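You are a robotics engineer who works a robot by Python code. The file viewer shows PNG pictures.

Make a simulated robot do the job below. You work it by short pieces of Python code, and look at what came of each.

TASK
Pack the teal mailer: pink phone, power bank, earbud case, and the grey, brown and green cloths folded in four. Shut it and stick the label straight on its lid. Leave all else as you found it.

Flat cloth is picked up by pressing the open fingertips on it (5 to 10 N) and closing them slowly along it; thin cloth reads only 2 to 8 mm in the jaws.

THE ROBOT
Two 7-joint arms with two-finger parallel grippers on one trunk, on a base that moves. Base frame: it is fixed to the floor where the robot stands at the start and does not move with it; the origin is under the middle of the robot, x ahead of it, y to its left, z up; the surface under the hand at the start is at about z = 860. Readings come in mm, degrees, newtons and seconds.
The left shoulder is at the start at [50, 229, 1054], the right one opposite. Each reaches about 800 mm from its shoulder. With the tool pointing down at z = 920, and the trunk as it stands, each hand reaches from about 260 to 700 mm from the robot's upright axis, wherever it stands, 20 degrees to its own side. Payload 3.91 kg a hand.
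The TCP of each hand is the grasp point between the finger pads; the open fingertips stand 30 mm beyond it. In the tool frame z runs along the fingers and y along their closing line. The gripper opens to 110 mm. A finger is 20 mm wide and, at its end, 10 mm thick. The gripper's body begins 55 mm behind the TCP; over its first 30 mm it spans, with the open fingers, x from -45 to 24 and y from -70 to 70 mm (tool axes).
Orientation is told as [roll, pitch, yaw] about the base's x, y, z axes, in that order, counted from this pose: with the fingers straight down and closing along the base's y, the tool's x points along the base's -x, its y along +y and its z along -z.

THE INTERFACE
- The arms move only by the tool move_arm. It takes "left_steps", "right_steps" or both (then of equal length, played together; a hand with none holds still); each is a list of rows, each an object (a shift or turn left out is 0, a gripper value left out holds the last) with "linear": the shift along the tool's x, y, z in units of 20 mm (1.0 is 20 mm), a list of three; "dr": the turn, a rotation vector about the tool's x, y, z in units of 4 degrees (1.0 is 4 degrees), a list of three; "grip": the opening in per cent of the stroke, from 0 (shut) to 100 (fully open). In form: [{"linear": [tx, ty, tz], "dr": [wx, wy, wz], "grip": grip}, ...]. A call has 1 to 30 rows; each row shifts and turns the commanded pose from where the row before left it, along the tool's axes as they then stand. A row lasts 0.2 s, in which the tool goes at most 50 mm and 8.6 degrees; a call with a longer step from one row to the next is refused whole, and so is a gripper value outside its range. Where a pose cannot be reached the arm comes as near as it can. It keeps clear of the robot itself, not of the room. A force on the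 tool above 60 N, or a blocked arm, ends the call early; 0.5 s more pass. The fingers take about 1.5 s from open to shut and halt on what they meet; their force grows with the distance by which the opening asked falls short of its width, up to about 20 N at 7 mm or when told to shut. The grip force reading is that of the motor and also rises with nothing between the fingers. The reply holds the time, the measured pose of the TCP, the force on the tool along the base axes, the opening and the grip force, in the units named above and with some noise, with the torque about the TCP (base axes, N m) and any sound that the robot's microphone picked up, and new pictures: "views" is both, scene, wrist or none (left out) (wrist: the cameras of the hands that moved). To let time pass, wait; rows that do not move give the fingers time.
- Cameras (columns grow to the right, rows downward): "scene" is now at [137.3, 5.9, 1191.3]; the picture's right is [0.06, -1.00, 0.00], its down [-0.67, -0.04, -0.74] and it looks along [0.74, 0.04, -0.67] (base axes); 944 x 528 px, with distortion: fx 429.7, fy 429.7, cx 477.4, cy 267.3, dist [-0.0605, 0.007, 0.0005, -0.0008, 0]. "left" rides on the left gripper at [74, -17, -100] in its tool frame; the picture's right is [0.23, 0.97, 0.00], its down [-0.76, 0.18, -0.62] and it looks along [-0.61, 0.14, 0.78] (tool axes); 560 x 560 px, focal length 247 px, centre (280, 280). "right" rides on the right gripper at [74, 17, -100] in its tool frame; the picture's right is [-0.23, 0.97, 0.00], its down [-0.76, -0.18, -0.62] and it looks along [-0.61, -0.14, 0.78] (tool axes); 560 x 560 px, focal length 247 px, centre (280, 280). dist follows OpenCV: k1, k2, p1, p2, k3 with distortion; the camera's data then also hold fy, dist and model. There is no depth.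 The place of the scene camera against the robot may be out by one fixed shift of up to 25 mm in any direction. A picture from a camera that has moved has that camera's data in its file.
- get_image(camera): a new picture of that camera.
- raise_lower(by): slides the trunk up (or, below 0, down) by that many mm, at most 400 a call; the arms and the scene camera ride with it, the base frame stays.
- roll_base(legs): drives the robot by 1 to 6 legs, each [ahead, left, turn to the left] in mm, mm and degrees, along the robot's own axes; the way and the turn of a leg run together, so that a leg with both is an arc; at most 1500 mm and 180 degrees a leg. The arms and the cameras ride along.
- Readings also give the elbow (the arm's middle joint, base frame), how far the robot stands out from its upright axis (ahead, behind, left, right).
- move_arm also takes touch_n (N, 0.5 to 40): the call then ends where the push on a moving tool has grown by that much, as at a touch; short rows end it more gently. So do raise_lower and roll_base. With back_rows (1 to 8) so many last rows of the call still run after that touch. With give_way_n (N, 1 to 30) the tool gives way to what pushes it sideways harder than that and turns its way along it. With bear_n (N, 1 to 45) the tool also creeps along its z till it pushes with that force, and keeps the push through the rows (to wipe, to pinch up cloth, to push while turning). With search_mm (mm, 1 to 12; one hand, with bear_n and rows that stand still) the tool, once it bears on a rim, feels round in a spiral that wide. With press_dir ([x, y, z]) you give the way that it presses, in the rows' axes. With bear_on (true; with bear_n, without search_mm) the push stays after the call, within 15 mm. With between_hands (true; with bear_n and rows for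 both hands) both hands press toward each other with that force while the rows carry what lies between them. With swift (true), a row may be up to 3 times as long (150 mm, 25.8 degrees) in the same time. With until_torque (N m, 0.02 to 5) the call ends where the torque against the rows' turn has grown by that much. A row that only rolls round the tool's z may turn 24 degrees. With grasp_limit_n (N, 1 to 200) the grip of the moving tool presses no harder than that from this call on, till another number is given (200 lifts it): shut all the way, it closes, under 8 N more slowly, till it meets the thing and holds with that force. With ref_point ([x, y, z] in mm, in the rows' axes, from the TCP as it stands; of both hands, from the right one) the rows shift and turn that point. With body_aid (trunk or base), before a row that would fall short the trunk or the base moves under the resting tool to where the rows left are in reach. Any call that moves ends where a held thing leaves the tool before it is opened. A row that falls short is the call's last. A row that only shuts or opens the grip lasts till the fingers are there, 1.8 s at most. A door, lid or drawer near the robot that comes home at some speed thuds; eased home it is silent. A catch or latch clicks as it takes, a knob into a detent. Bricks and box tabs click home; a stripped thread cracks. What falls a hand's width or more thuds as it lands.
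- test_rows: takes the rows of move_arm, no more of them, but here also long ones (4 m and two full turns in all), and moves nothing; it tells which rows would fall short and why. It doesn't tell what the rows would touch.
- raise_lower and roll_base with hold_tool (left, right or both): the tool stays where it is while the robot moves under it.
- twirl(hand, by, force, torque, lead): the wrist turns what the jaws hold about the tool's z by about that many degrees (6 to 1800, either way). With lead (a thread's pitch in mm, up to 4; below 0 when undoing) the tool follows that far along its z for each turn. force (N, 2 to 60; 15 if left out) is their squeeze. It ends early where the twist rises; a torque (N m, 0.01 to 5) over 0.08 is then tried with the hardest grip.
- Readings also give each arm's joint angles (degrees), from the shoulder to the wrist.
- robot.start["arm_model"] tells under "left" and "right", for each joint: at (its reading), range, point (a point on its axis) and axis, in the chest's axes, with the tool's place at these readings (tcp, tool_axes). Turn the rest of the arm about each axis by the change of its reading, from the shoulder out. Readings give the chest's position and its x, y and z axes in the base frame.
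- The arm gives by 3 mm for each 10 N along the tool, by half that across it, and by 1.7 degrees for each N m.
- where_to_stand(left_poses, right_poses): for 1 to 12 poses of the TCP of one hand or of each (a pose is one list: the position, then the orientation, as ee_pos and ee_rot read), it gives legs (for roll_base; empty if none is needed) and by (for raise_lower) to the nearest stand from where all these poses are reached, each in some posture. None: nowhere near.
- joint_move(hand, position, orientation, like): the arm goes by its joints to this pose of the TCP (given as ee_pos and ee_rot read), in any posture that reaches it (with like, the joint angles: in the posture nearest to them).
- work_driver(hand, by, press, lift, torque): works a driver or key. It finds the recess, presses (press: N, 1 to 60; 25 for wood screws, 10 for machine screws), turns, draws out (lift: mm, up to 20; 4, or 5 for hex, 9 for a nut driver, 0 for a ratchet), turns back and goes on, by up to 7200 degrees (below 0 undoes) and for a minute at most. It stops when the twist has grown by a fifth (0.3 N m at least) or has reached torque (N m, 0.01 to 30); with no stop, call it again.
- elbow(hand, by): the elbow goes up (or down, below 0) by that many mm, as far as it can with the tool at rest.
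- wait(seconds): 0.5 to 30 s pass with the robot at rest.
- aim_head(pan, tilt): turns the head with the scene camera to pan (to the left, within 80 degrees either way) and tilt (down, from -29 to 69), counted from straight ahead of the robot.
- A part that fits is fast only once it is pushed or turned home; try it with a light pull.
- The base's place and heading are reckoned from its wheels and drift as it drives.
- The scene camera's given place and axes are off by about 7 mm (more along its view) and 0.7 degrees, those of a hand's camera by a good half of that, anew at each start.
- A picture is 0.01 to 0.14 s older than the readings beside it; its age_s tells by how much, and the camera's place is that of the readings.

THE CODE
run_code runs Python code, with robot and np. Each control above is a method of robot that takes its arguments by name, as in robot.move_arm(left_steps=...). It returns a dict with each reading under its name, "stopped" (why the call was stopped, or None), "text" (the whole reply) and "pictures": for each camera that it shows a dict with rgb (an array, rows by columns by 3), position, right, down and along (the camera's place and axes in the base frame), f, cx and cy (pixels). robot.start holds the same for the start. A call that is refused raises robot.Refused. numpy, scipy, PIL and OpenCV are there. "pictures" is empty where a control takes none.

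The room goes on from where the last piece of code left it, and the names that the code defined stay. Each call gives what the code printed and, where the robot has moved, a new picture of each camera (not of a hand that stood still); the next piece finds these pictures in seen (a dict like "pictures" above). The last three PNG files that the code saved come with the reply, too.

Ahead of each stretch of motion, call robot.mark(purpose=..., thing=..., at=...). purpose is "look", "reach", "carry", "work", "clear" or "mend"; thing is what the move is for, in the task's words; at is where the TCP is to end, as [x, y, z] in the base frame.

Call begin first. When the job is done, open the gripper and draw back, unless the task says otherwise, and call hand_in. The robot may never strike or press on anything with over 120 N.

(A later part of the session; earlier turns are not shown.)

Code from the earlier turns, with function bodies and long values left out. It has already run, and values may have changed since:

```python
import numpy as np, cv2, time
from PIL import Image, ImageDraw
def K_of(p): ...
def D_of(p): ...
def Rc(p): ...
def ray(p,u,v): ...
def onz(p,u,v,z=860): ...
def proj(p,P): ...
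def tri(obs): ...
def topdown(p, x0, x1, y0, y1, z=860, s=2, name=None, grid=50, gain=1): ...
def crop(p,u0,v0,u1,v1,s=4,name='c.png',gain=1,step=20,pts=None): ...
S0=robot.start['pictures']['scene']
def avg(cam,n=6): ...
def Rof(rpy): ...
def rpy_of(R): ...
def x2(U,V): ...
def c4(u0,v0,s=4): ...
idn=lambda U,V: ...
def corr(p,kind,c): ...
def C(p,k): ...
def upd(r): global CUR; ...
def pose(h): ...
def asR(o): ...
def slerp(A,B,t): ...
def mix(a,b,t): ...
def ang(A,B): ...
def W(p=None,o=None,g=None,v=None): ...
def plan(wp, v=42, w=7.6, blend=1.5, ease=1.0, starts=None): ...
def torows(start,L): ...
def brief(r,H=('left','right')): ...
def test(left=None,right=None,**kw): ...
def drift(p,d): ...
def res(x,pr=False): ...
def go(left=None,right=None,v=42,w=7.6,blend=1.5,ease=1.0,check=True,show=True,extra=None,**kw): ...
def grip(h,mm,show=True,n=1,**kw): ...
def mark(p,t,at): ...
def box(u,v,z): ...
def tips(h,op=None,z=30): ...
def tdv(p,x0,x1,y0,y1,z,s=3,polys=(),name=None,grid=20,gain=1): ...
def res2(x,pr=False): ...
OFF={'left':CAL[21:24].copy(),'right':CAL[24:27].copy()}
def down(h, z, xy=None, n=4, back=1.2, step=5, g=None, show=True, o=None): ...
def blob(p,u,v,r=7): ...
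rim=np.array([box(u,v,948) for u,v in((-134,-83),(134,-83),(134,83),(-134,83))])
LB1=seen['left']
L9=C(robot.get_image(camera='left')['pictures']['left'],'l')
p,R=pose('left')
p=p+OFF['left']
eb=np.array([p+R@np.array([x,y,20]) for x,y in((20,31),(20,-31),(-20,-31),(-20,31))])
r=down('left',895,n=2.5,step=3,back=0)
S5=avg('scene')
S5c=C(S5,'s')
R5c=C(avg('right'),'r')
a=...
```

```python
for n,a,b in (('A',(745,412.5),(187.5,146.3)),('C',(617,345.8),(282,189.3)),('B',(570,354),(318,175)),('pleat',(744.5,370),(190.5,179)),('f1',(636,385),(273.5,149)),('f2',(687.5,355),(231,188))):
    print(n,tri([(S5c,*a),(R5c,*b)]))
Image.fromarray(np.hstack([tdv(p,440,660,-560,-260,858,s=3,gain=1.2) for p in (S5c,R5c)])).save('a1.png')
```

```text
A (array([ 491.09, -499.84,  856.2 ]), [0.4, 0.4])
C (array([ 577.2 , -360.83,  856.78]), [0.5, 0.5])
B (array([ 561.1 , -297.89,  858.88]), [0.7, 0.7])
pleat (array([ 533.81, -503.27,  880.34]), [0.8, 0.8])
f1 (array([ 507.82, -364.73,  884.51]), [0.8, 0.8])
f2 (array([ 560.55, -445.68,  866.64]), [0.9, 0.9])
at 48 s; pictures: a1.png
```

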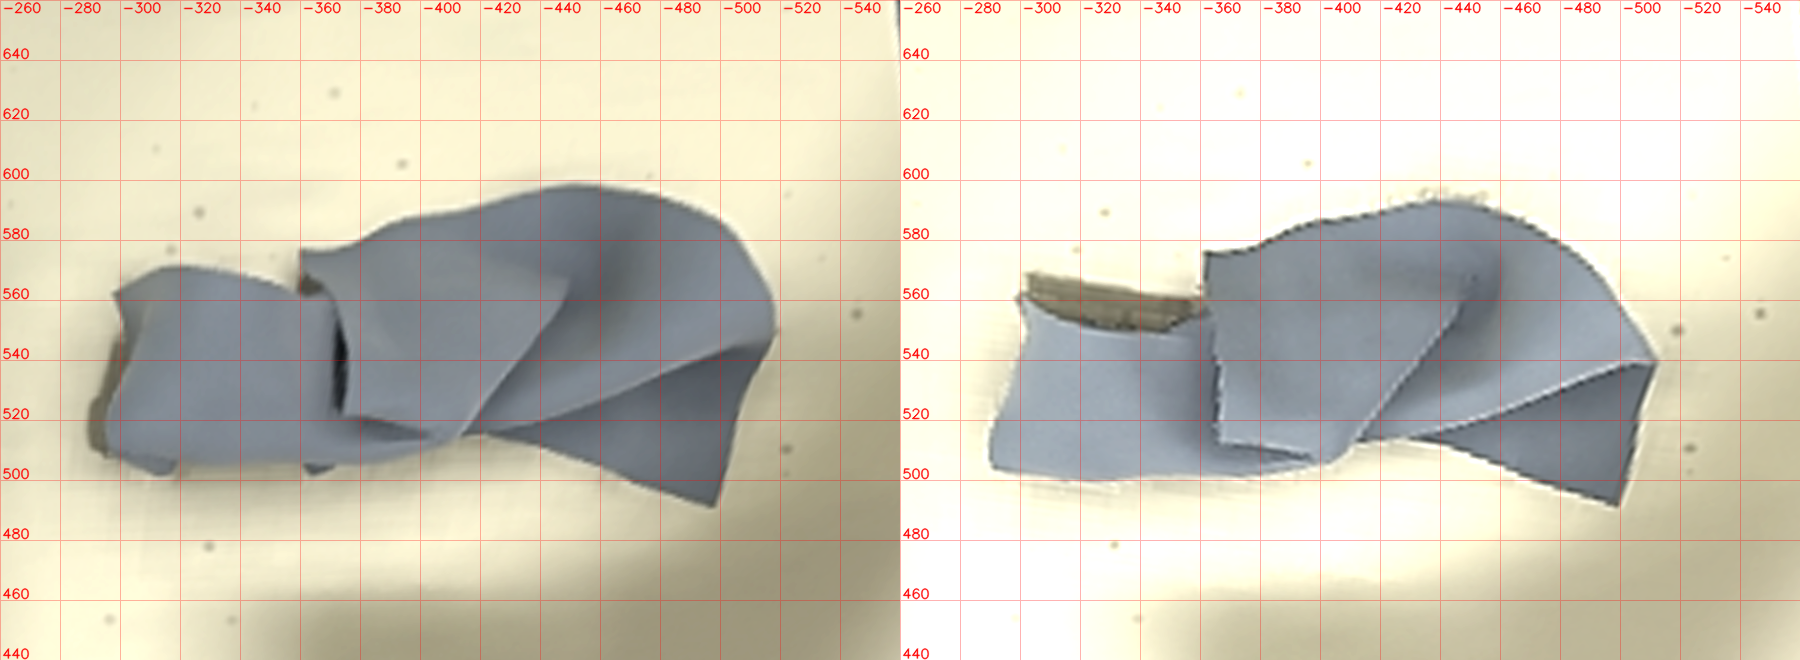

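```python
def dirv(a): return np.array([np.cos(np.radians(a)),np.sin(np.radians(a)),0])
A=np.array([491.1,-499.8,0])+20*dirv(30)-OFF['right']*[1,1,0]
Cc=np.array([577.2,-360.8,0])+20*dirv(235)-OFF['left']*[1,1,0]
print(test(left=[W(box(80,-41,1010)),W([560,-200,1010],-10),W(Cc+[0,0,950],-35),W(Cc+[0,0,889])])['text'])
mark('clear','earbud case',box(80,-41,1010))
grip('left',72,show=False)
mark('reach','grey cloth',A+[0,0,891])
r=go(left=[W(box(80,-41,1015),v=35),W([560,-170,1020],-5,24)],right=[W(A+[5,25,1040],-30,24),W(A+[0,0,915],-60)])
Rp=C(robot.get_image(camera='right')['pictures']['right'],'r')
tdv(Rp,450,600,-560,-400,858,s=5,polys=tips('right'),name='a1.png')
```

```text
left hand would fall short: row 12, 13 (row 12: the arm would meet the other arm; short by 17.0 mm and 2.0 degrees; no clear posture reaches the last pose from here; it does with the base 0.0 mm ahead and -100.0 to the left; it does with the tool turned by [-9.0, -12.0, 0.0] degrees about the base axes; with body_aid the robot looks for a place from which the rows are in reach)
t=50.9 stopped=None
 left: [558.6, -169.2, 1020.2] [-0.1, -0.5, -4.9] F=[0.2, -0.1, 0.5] open=23.9 gf=0.1 q=[99.5, 11.3, -100.7, 92.1, -81.3, 80.7, -111.5]
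 right: [509.2, -488.2, 914.1] [-0.2, 0.1, -60.1] F=[-0.2, 0.2, 0.4] open=23.9 gf=0.1 q=[99.7, 74.8, -122.0, 121.4, -99.9, 69.6, -66.4]
 left joints allow a turn about the tool's z of: [60.0, -310.0]
 right joints allow a turn about the tool's z of: [240.0, -100.0]
at 51 s; pictures: scene, right, left, a1.png
```

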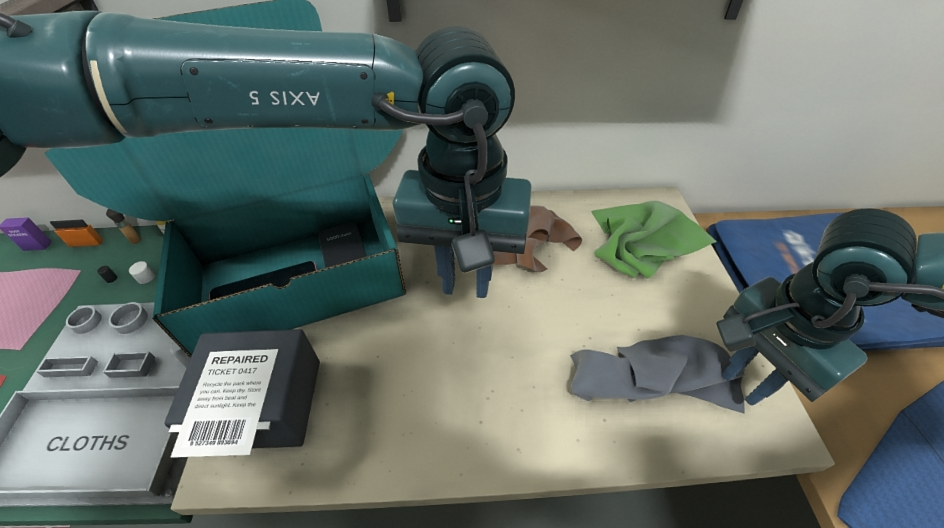

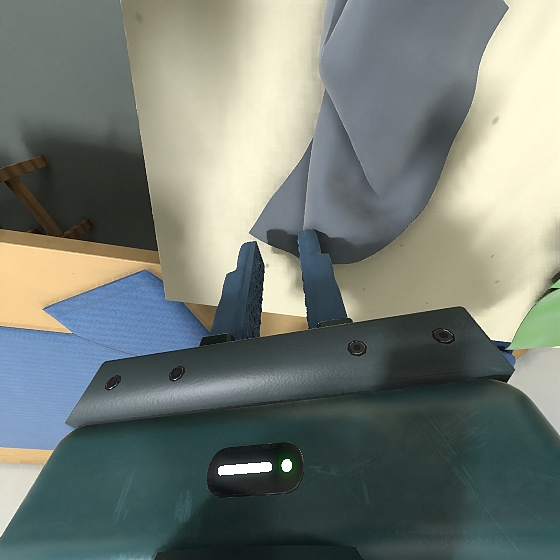

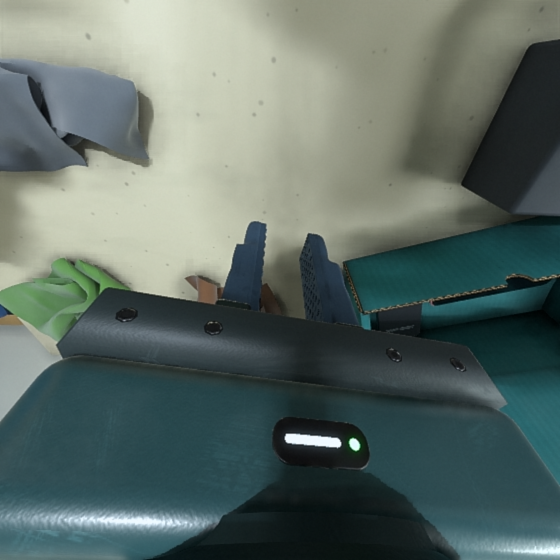

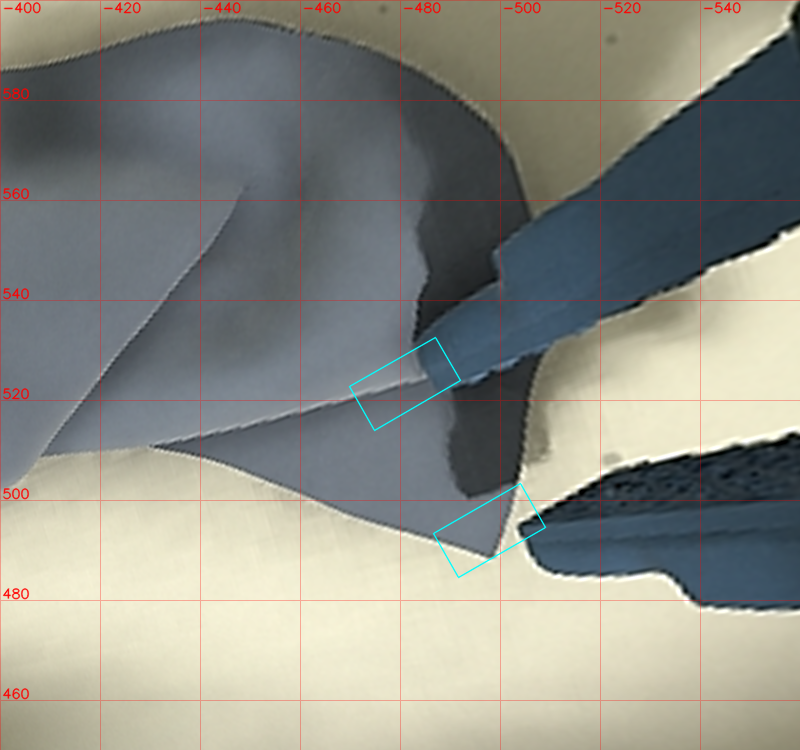

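```python
def pinch(h,op,bear=6,show=True,still=2,steps=None):
    H=['left','right'] if h=='both' else [h]
    gs=steps if steps is not None else [g for g in np.arange(op-6,11,-6)]+[0]
    rows=[{}]*still+[{'grip':float(g)/1.1} for g in gs]+[{}]
    rows=[dict(linear=[0,0,0],**r) if not r else r for r in rows]
    r=upd(robot.move_arm(**{k+'_steps':rows for k in H},bear_n=bear))
    if show: brief(r,H)
    return r
r=go(right=[W([502,-489.3,906],-60,18),W([502,-489.3,894])],v=12)
r=upd(robot.move_arm(right_steps=[{'linear':[0,0,0]}]*4,bear_n=6));brief(r,['right'])
```

```text
t=51.8 stopped=None
 right: [502.4, -489.6, 894.8] [0.2, -0.1, -60.0] F=[-0.1, -0.2, 0.0] open=17.9 gf=0.0 q=[96.9, 75.0, -123.2, 121.7, -103.3, 66.6, -65.2]
 right joints allow a turn about the tool's z of: [230.0, -100.0]
t=52.9 stopped=None
 right: [502.1, -489.3, 889.3] [0.4, -0.2, -60.1] F=[0.1, -0.9, 5.6] open=17.9 gf=0.0 q=[96.0, 74.6, -123.4, 121.3, -104.1, 65.5, -64.8]
 right joints allow a turn about the tool's z of: [230.0, -100.0]
at 53 s; pictures: scene, right
```

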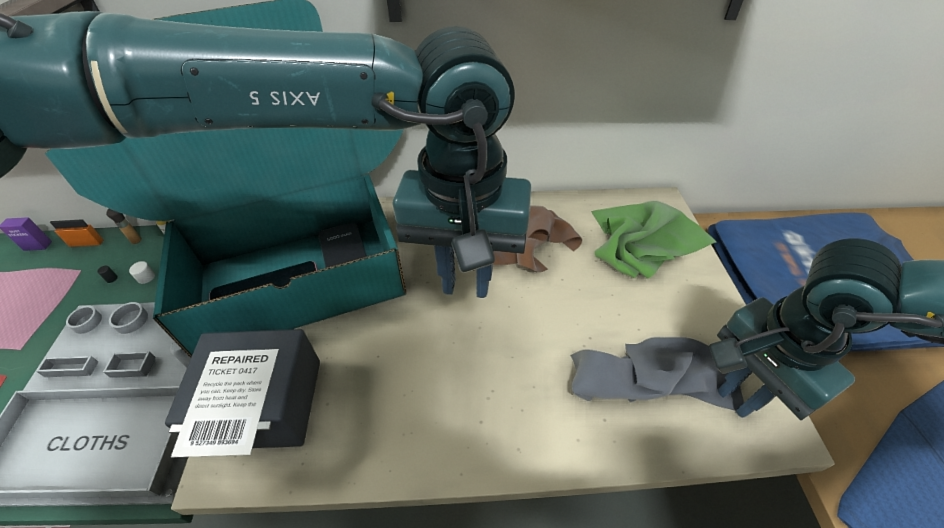

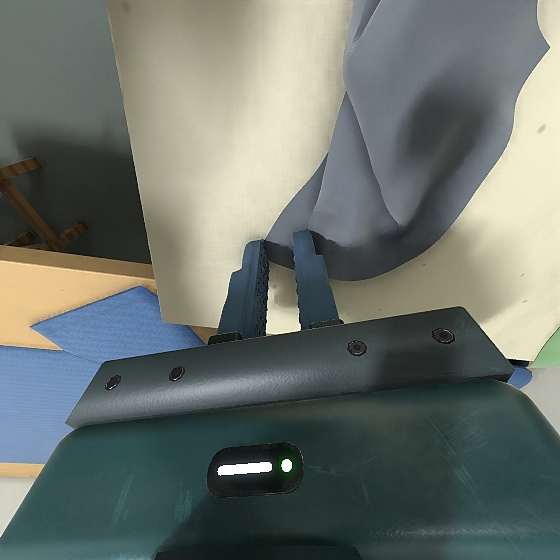

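```python
Rp=C(avg('right',4),'r')
crop(Rp,210,170,390,310,s=7,name='a1.png',gain=1.7,step=10)
tdv(Rp,450,600,-560,-400,860,s=5,polys=tips('right'),name='a2.png',gain=1.4)
```

```text
at 53 s; pictures: a1.png, a2.png
```

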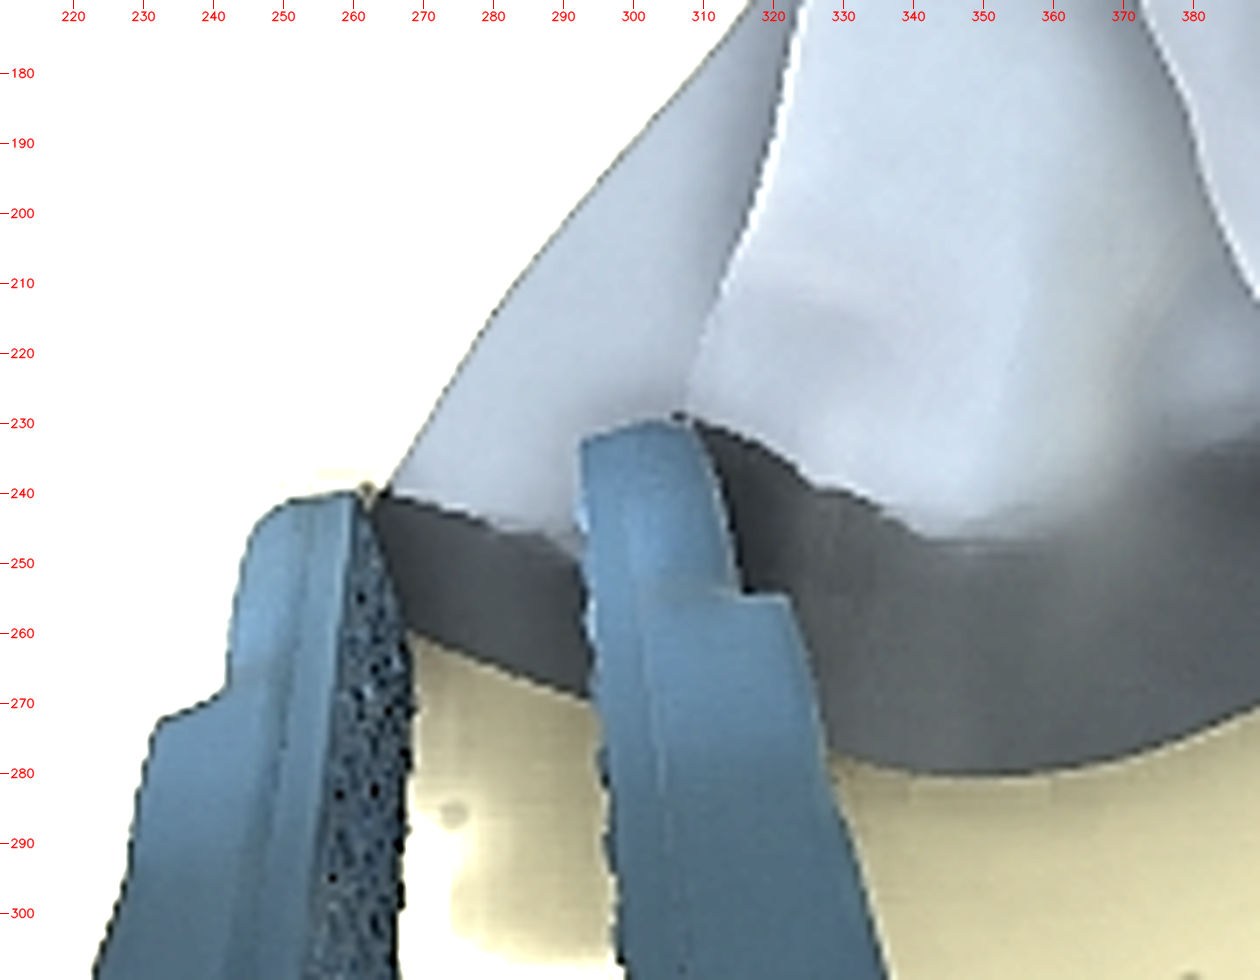

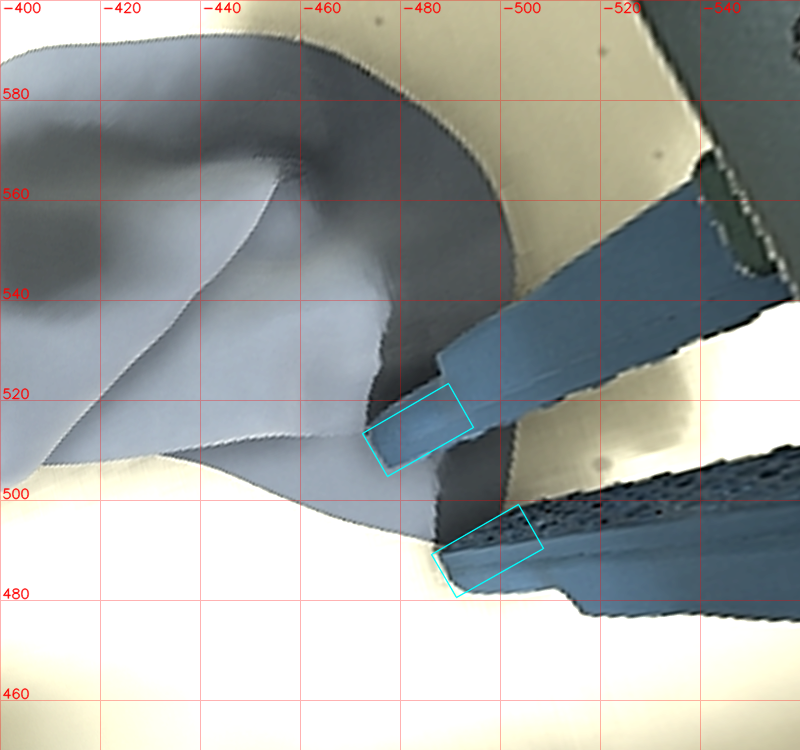

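```python
mark('work','grey cloth',[490,-510,935])
r=upd(robot.move_arm(right_steps=[{'grip':12/1.1},{'grip':0},{'linear':[0,0,0]}],bear_n=6));brief(r,['right'])
Rp=robot.get_image(camera='right')['pictures']['right']
crop(Rp,210,170,390,310,s=7,name='a1.png',gain=1.7,step=10)
```

```text
t=58.7 stopped=None
 right: [502.9, -489.1, 889.2] [0.7, -0.3, -60.1] F=[0.2, -0.2, 6.9] open=0.5 gf=0.6 q=[95.7, 74.7, -123.0, 121.4, -104.4, 65.4, -64.6]
 right joints allow a turn about the tool's z of: [230.0, -100.0]
at 59 s; pictures: scene, right, a1.png
```

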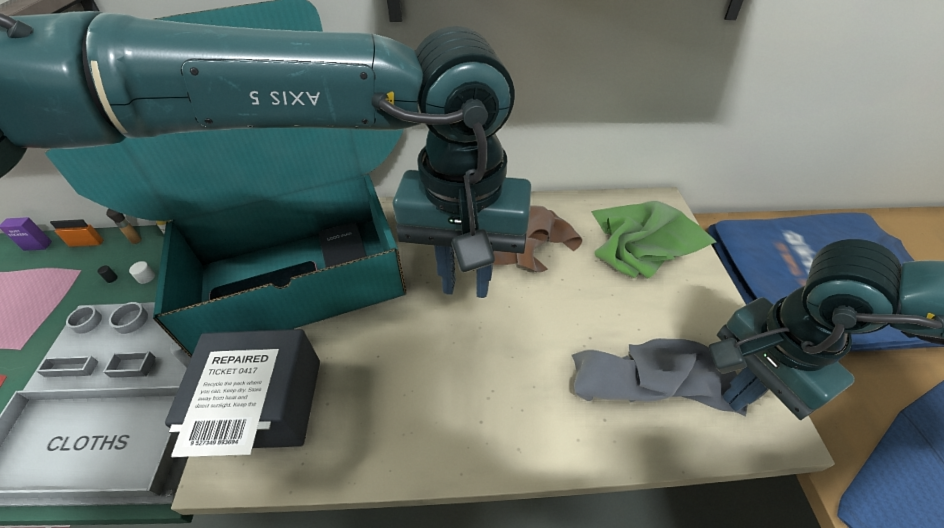

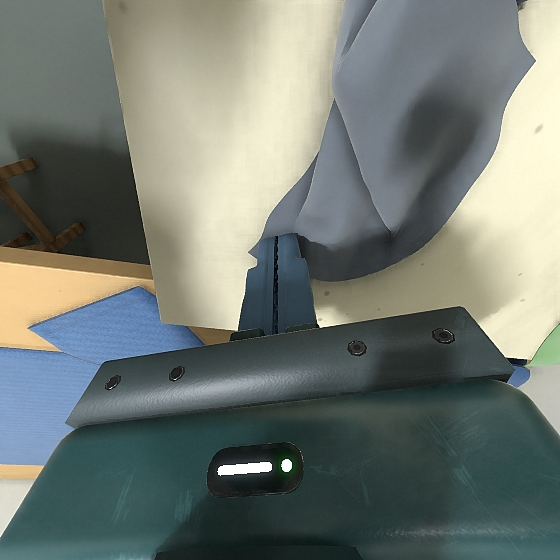

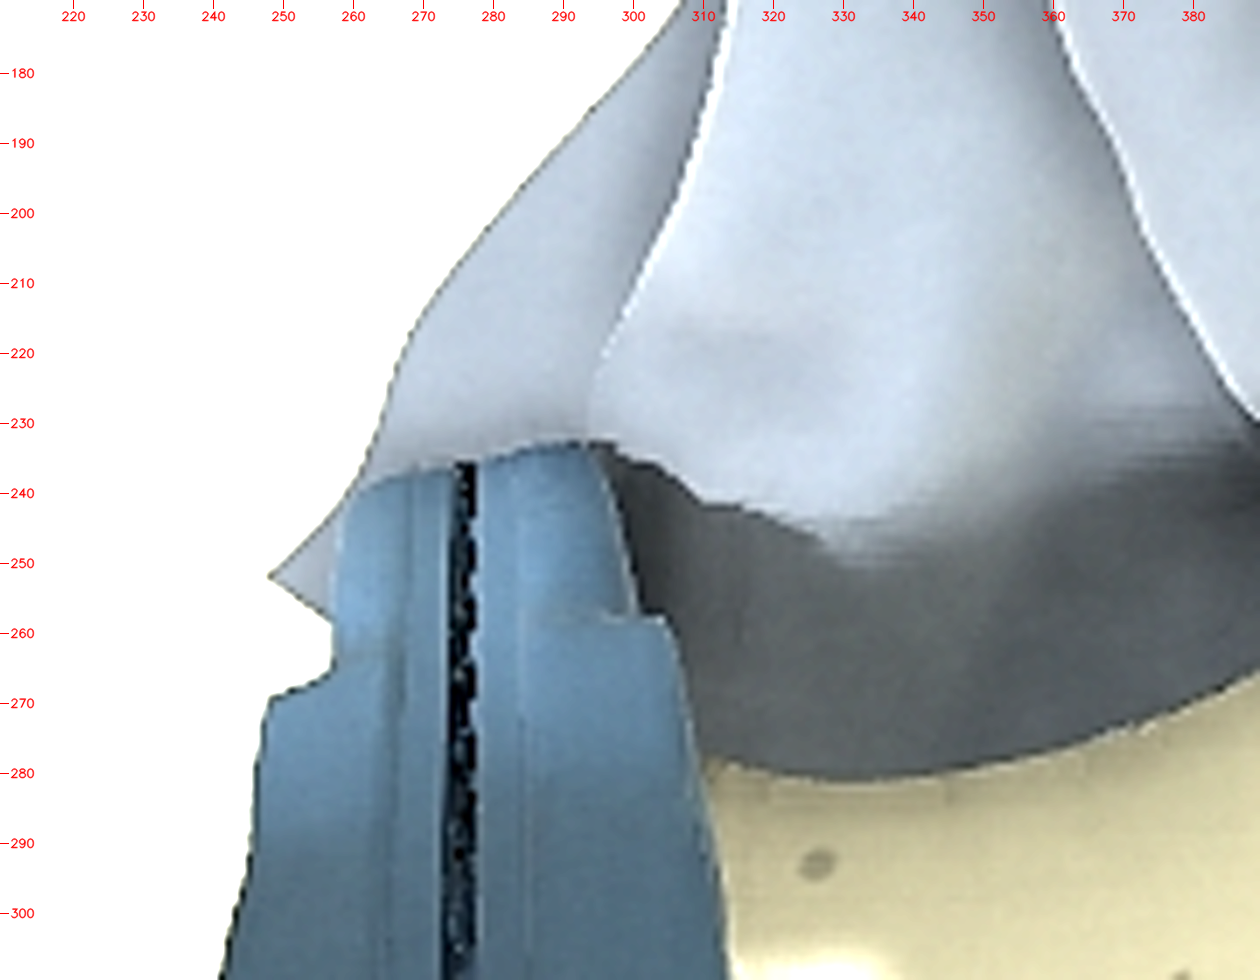

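```python
p,_=pose('right')
mark('mend','grey cloth',p-18*dirv(30)+[0,0,28])
r=go(right=[W(p+[0,0,16],-60),W(p-18*dirv(30)+[0,0,28],g=30)],v=16)
Rp=C(avg('right',3),'r');Sx=C(avg('scene',3),'s')
tdv(Rp,450,600,-560,-400,860,s=5,polys=tips('right'),name='a2.png',gain=1.4)
```

```text
t=59.8 stopped=None
 right: [486.7, -498.7, 915.1] [-0.2, 0.2, -59.6] F=[0.3, 0.0, 0.0] open=29.6 gf=0.0 q=[98.7, 80.1, -121.1, 125.5, -102.1, 71.1, -67.7]
 right joints allow a turn about the tool's z of: [240.0, -100.0]
at 60 s; pictures: scene, right, a2.png
```

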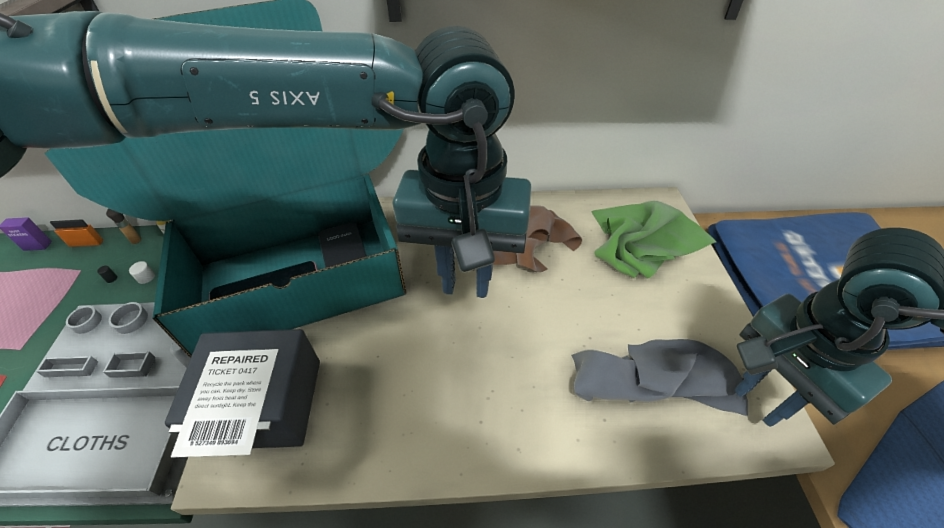

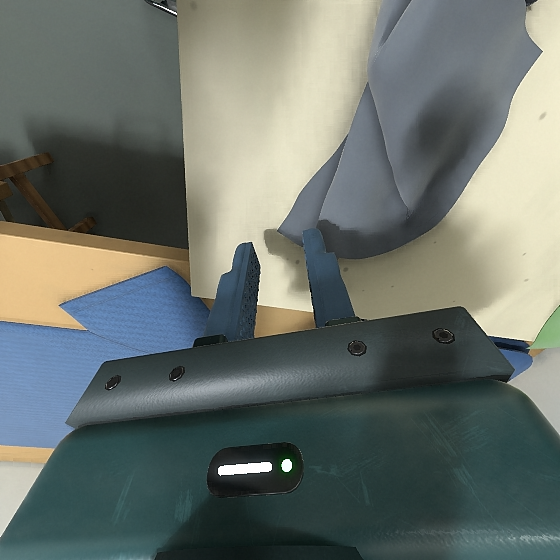

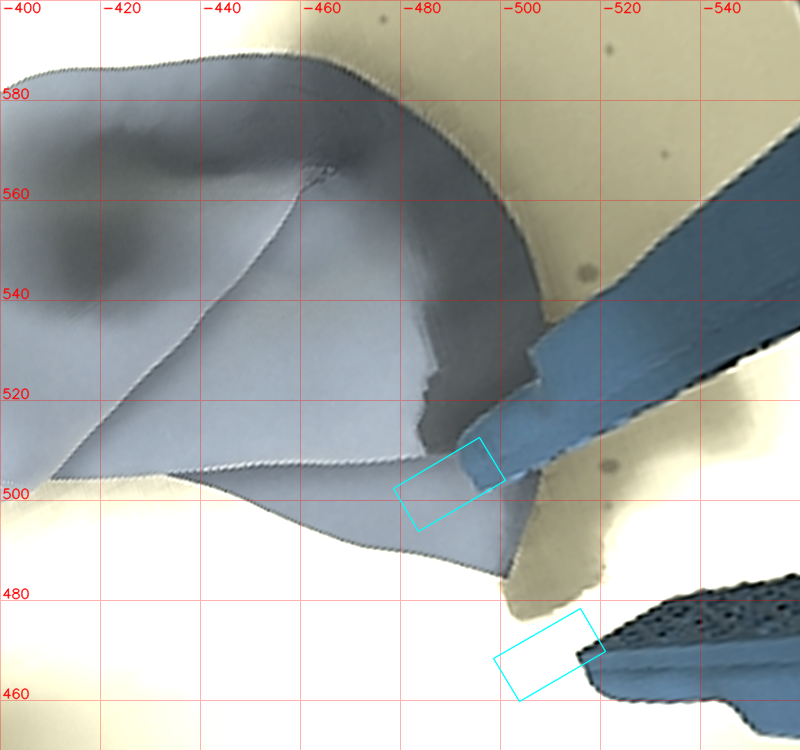

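```python
mark('mend','grey cloth',[508,-488,893])
r=go(right=[W([472,-495,908],-78),W([473,-495,892.5]),W([508,-488,892.5],v=9)],v=14,blend=.5)
Rp=C(avg('right',3),'r');Sx=C(avg('scene',3),'s')
tdv(Rp,450,600,-560,-400,860,s=5,polys=tips('right'),name='a2.png',gain=1.4)
crop(Rp,210,170,390,310,s=7,name='a1.png',gain=1.7,step=10)
```

```text
t=62.0 stopped=None
 right: [507.4, -488.3, 892.0] [-0.5, 0.1, -78.1] F=[0.2, -0.2, -0.1] open=29.6 gf=0.1 q=[95.1, 73.7, -121.6, 119.9, -102.3, 66.6, -47.8]
 right joints allow a turn about the tool's z of: [220.0, -120.0]
at 62 s; pictures: scene, right, a2.png, a1.png
```

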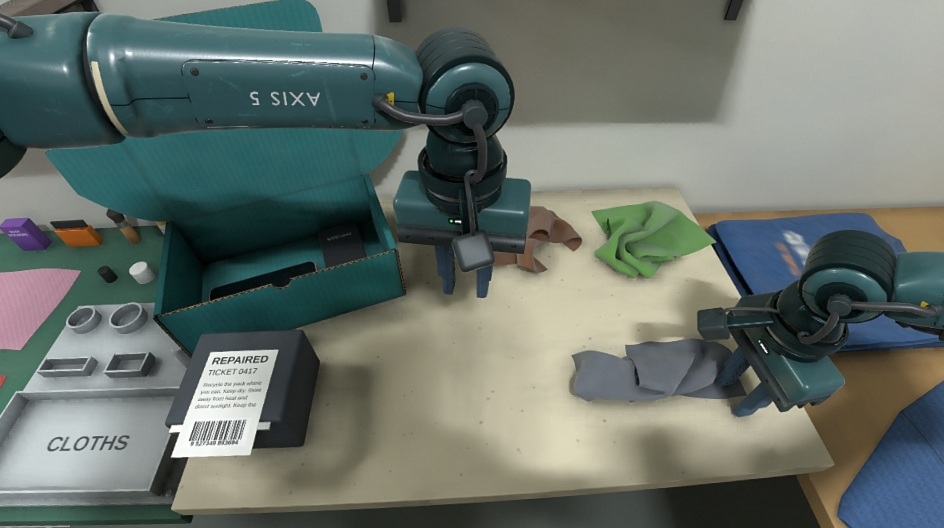

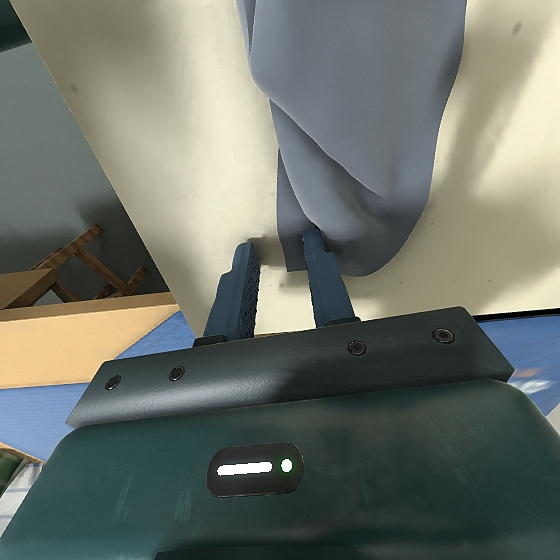

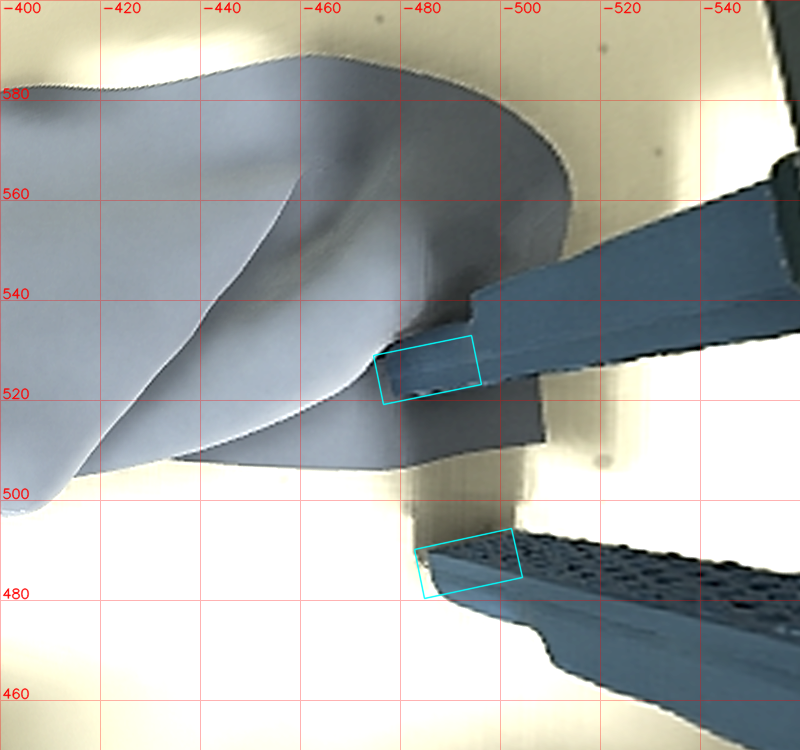

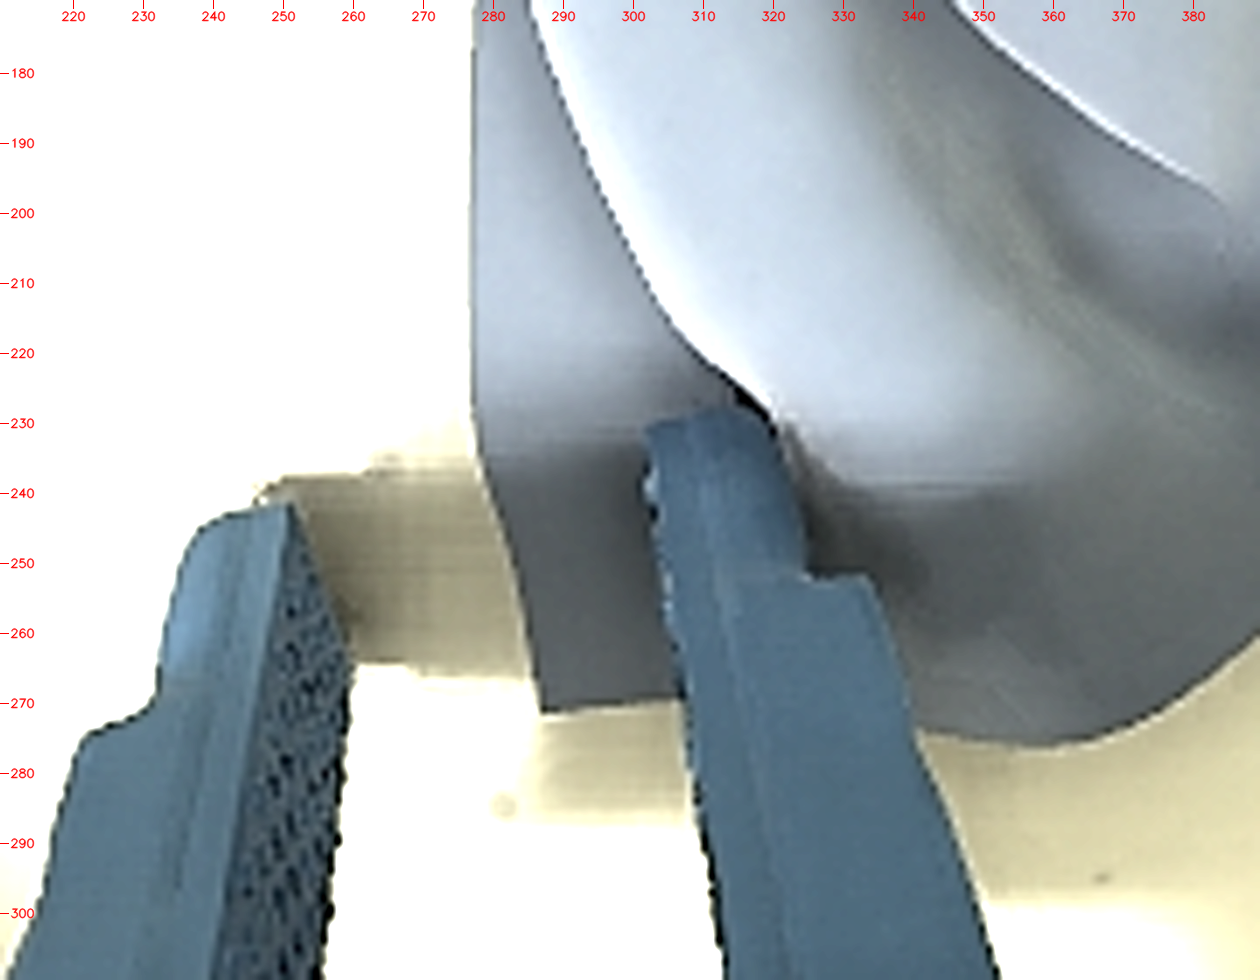

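```python
def slide(h,d,n,bear=4,still=2,show=True):
    p,R=pose(h);d=np.array(d,float);ww=np.sin(np.pi*(np.arange(n)+.5)/n)**.5;ww/=ww.sum()
    rows=[{'linear':[0,0,0]}]*still+[{'linear':(R.T@d*k/20).tolist()} for k in ww]
    r=upd(robot.move_arm(**{h+'_steps':rows},bear_n=bear))
    if show: brief(r,[h])
    return r
mark('work','grey cloth',[465,-503,888])
r=slide('right',46*dirv(200),7,bear=4,still=3)
Rp=C(avg('right',3),'r');Sx=C(avg('scene',3),'s')
tdv(Rp,420,620,-560,-340,860,s=4,polys=tips('right'),name='a2.png',gain=1.4)
```

```text
t=64.4 stopped=None
 right: [465.6, -502.9, 889.0] [0.0, 0.2, -78.0] F=[1.5, 0.4, 4.2] open=29.9 gf=0.7 q=[93.7, 82.3, -122.3, 127.3, -107.7, 67.1, -47.8]
 right joints allow a turn about the tool's z of: [220.0, -120.0]
at 64 s; pictures: scene, right, a2.png
```

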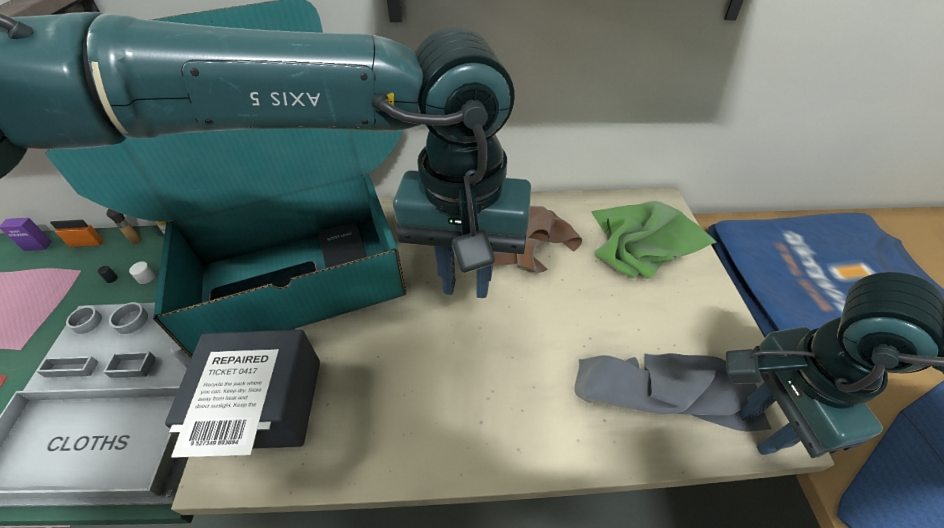

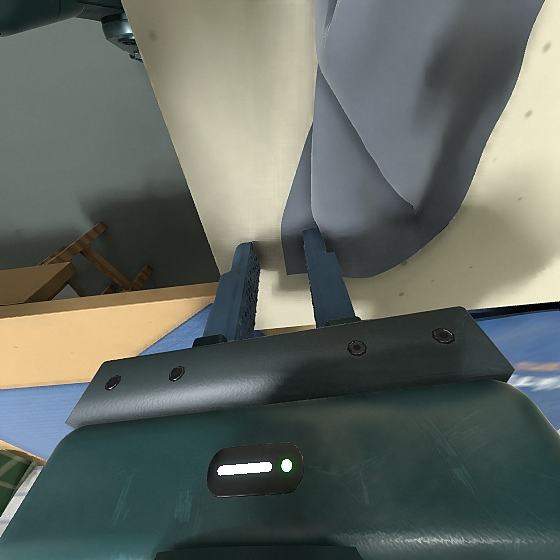

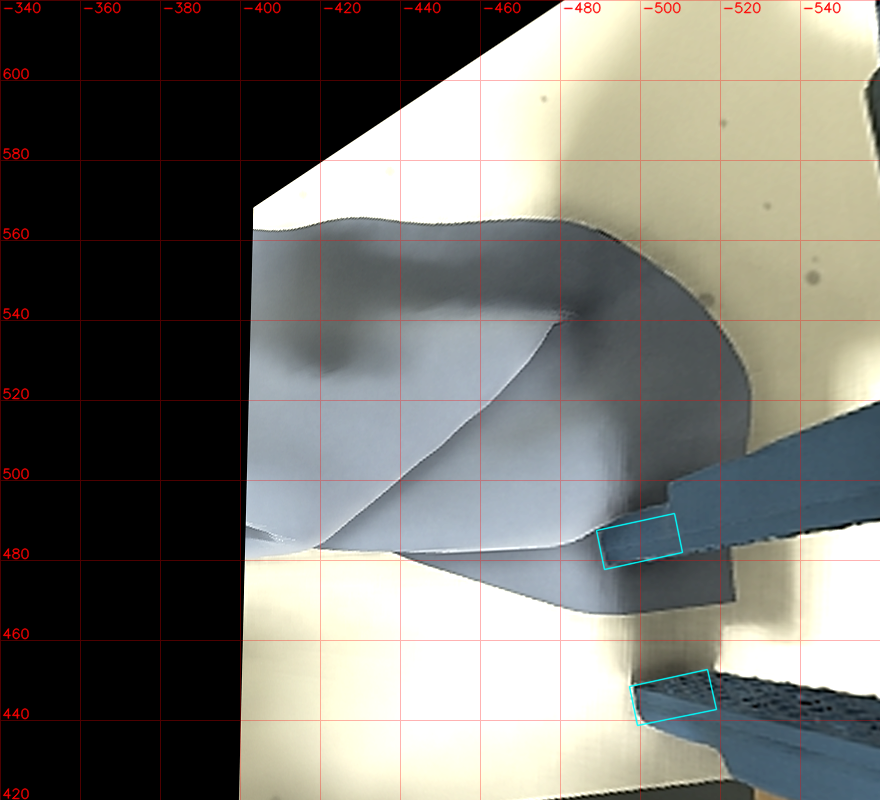

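```python
Lp=C(avg('left',3),'l')
crop(Sx,560,330,780,440,s=7,name='a1.png',gain=1.4,step=10)
crop(Lp,0,20,200,190,s=6,name='a2.png',gain=1.4,step=10)
```

```text
at 64 s; pictures: a1.png, a2.png
```

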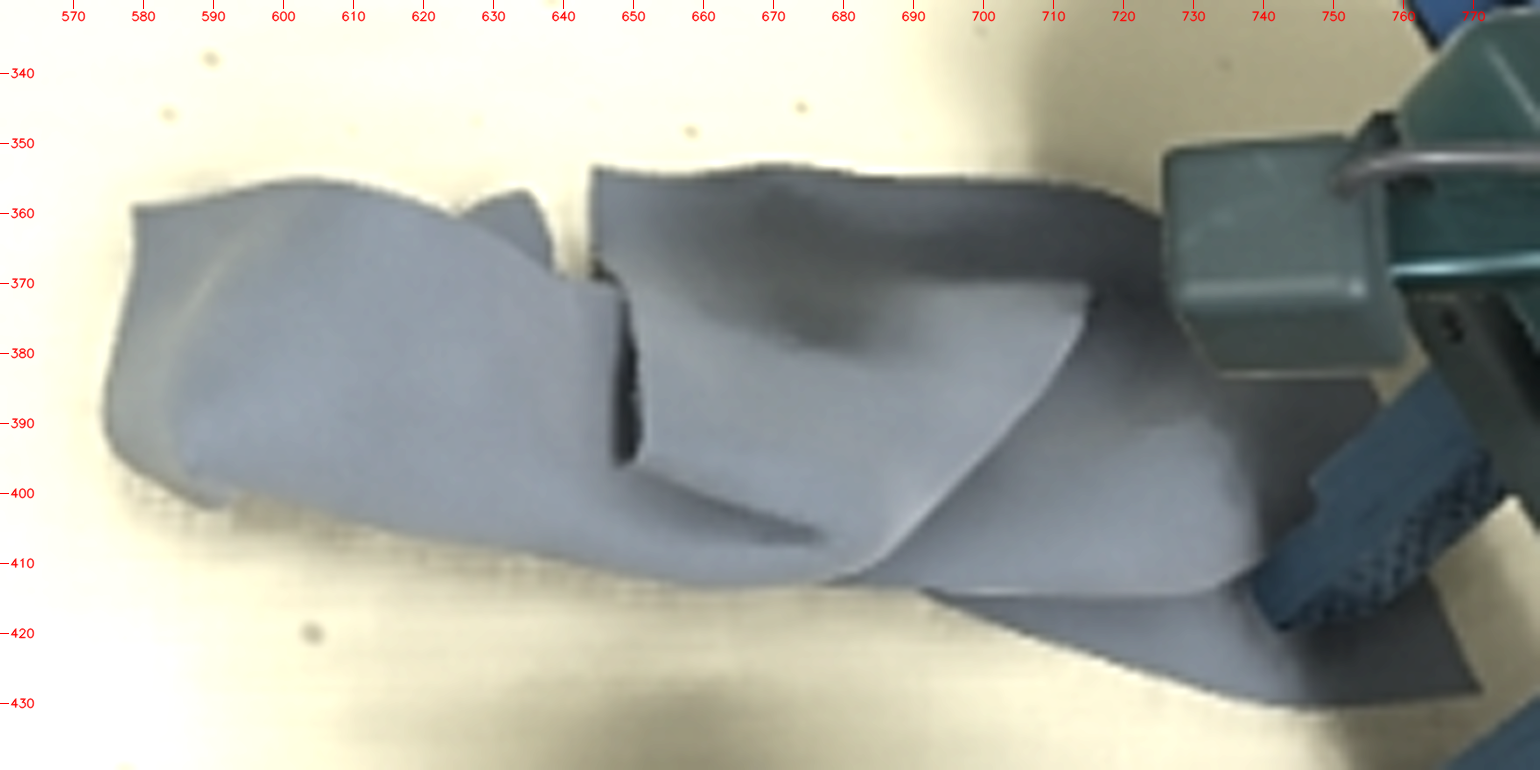

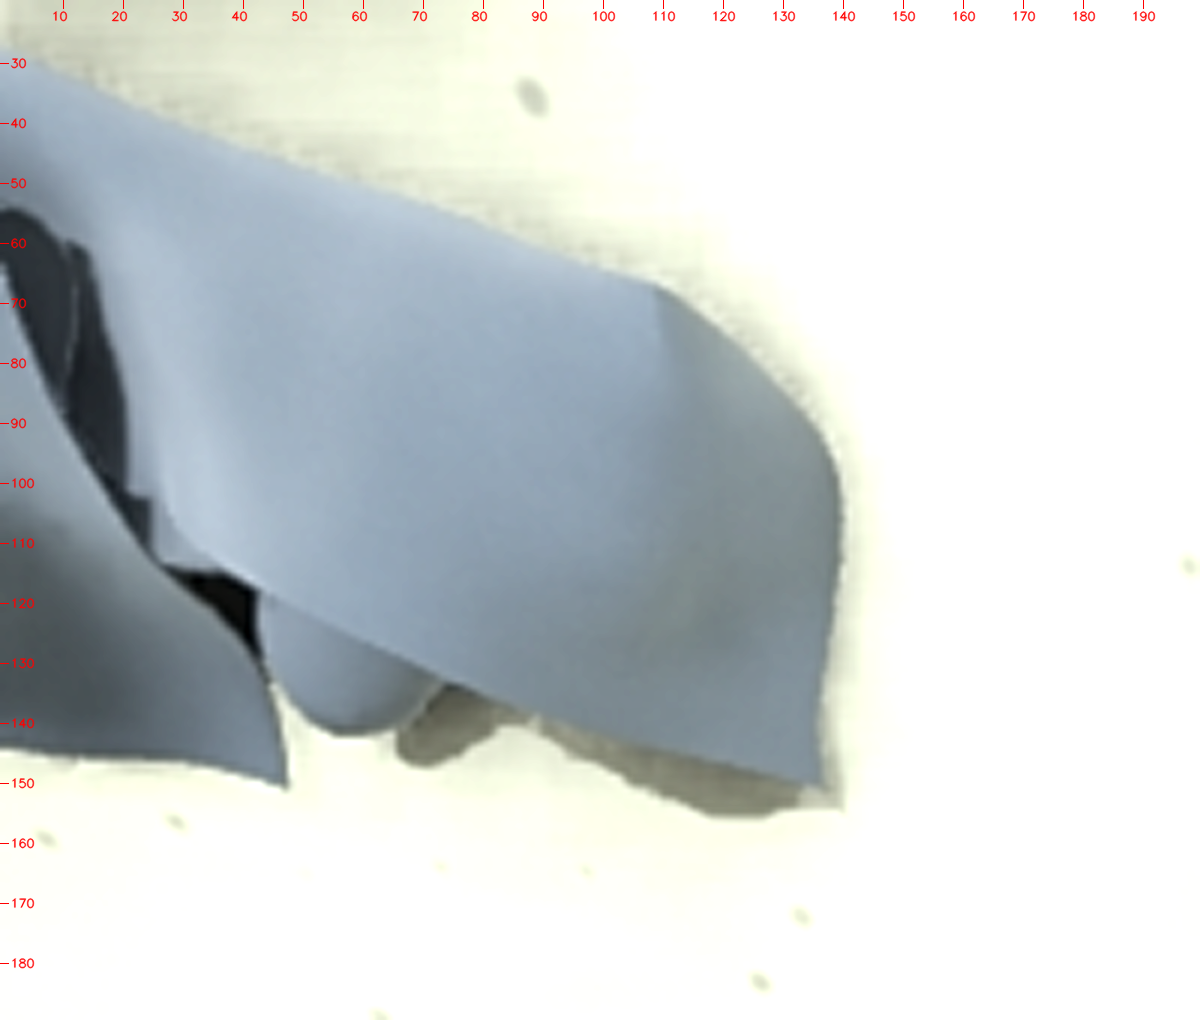

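```python
Ct,e=tri([(Sx,644,353.3),(Lp,47.7,151)]);print(Ct,e,tri([(Sx,578.3,359),(Lp,137,151)]),onz(Sx,644,353.3,856),onz(Sx,690,355,856))
p,_=pose('right');T=np.array([Ct[0]-7,Ct[1]-25,0])-OFF['right']*[1,1,0]
mark('reach','grey cloth',T+[0,0,889])
r=go(right=[W(p+[-6,-3,30],v=25),W([520,-450,945],-25,34),W(T+[0,0,925],0),W(T+[0,0,903],v=15)],v=35)
Rp=C(avg('right',3),'r')
tdv(Rp,480,620,-500,-340,858,s=5,polys=tips('right'),name='a2.png',gain=1.4)
```

```text
[ 567.63 -393.52  858.69] [0.6, 0.6] (array([ 553.31, -306.36,  863.73]), [0.3, 0.3]) [ 569.87 -395.09  856.  ] [ 569.51 -455.39  856.  ]
t=67.7 stopped=None
 right: [559.8, -418.3, 900.5] [-0.3, 0.3, -0.1] F=[-0.3, -0.1, 0.0] open=33.8 gf=0.1 q=[93.5, 57.1, -116.5, 111.1, -97.0, 67.7, -119.1]
 right joints allow a turn about the tool's z of: [290.0, -50.0]
at 68 s; pictures: scene, right, a2.png
```

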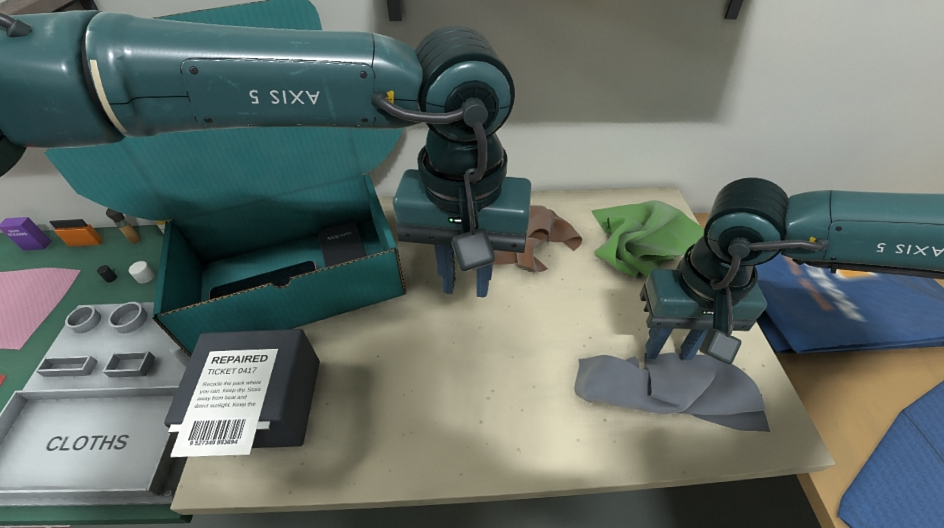

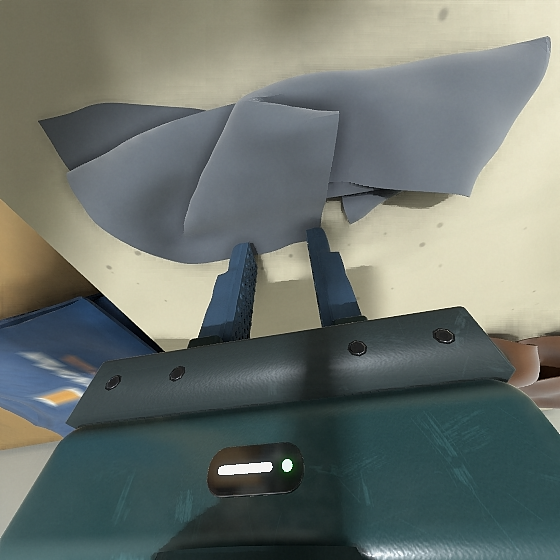

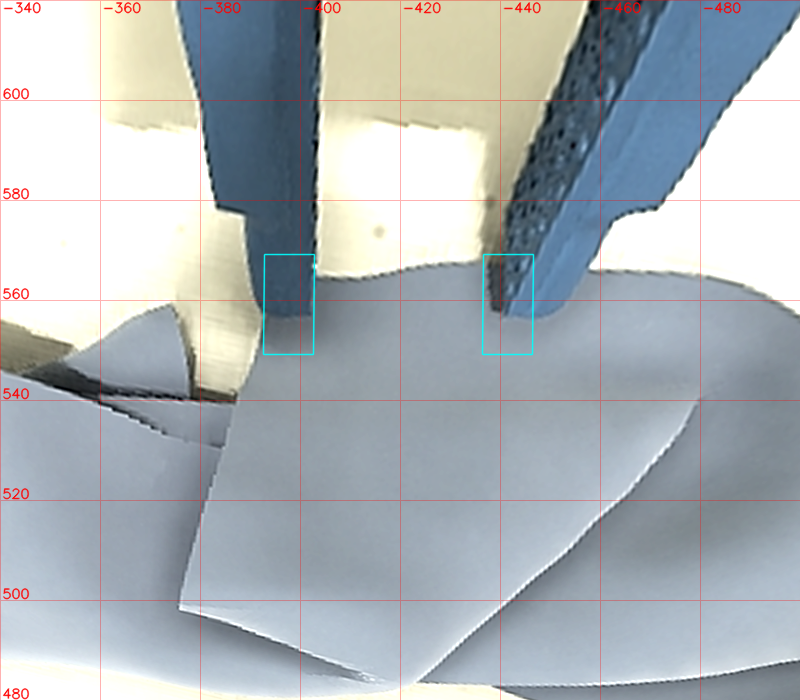

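```python
def pinch(h,op,bear=7,show=True,still=3):
    H=['left','right'] if h=='both' else [h]
    gs=[g for g in np.arange(op-6,11,-6)]+[0]
    rows=[{'linear':[0,0,0]}]*still+[{'linear':[0,0,0],'grip':float(g)/1.1} for g in gs]
    r=upd(robot.move_arm(**{k+'_steps':rows for k in H},bear_n=bear))
    if show: brief(r,H)
    return r
mark('work','grey cloth',[558,-418,888])
r=go(right=[W([558,-418,892],0)],v=10,show=False)
r=pinch('right',34)
Rp=C(avg('right',3),'r')
crop(Rp,210,170,390,310,s=7,name='a1.png',gain=1.7,step=10)
```

```text
t=74.0 stopped=None
 right: [558.6, -418.0, 888.1] [0.2, -0.2, -0.3] F=[0.3, -1.4, 7.0] open=2.1 gf=16.1 q=[92.6, 56.6, -118.2, 110.6, -98.4, 65.0, -118.4]
 right joints allow a turn about the tool's z of: [290.0, -50.0]
at 74 s; pictures: scene, right, a1.png
```

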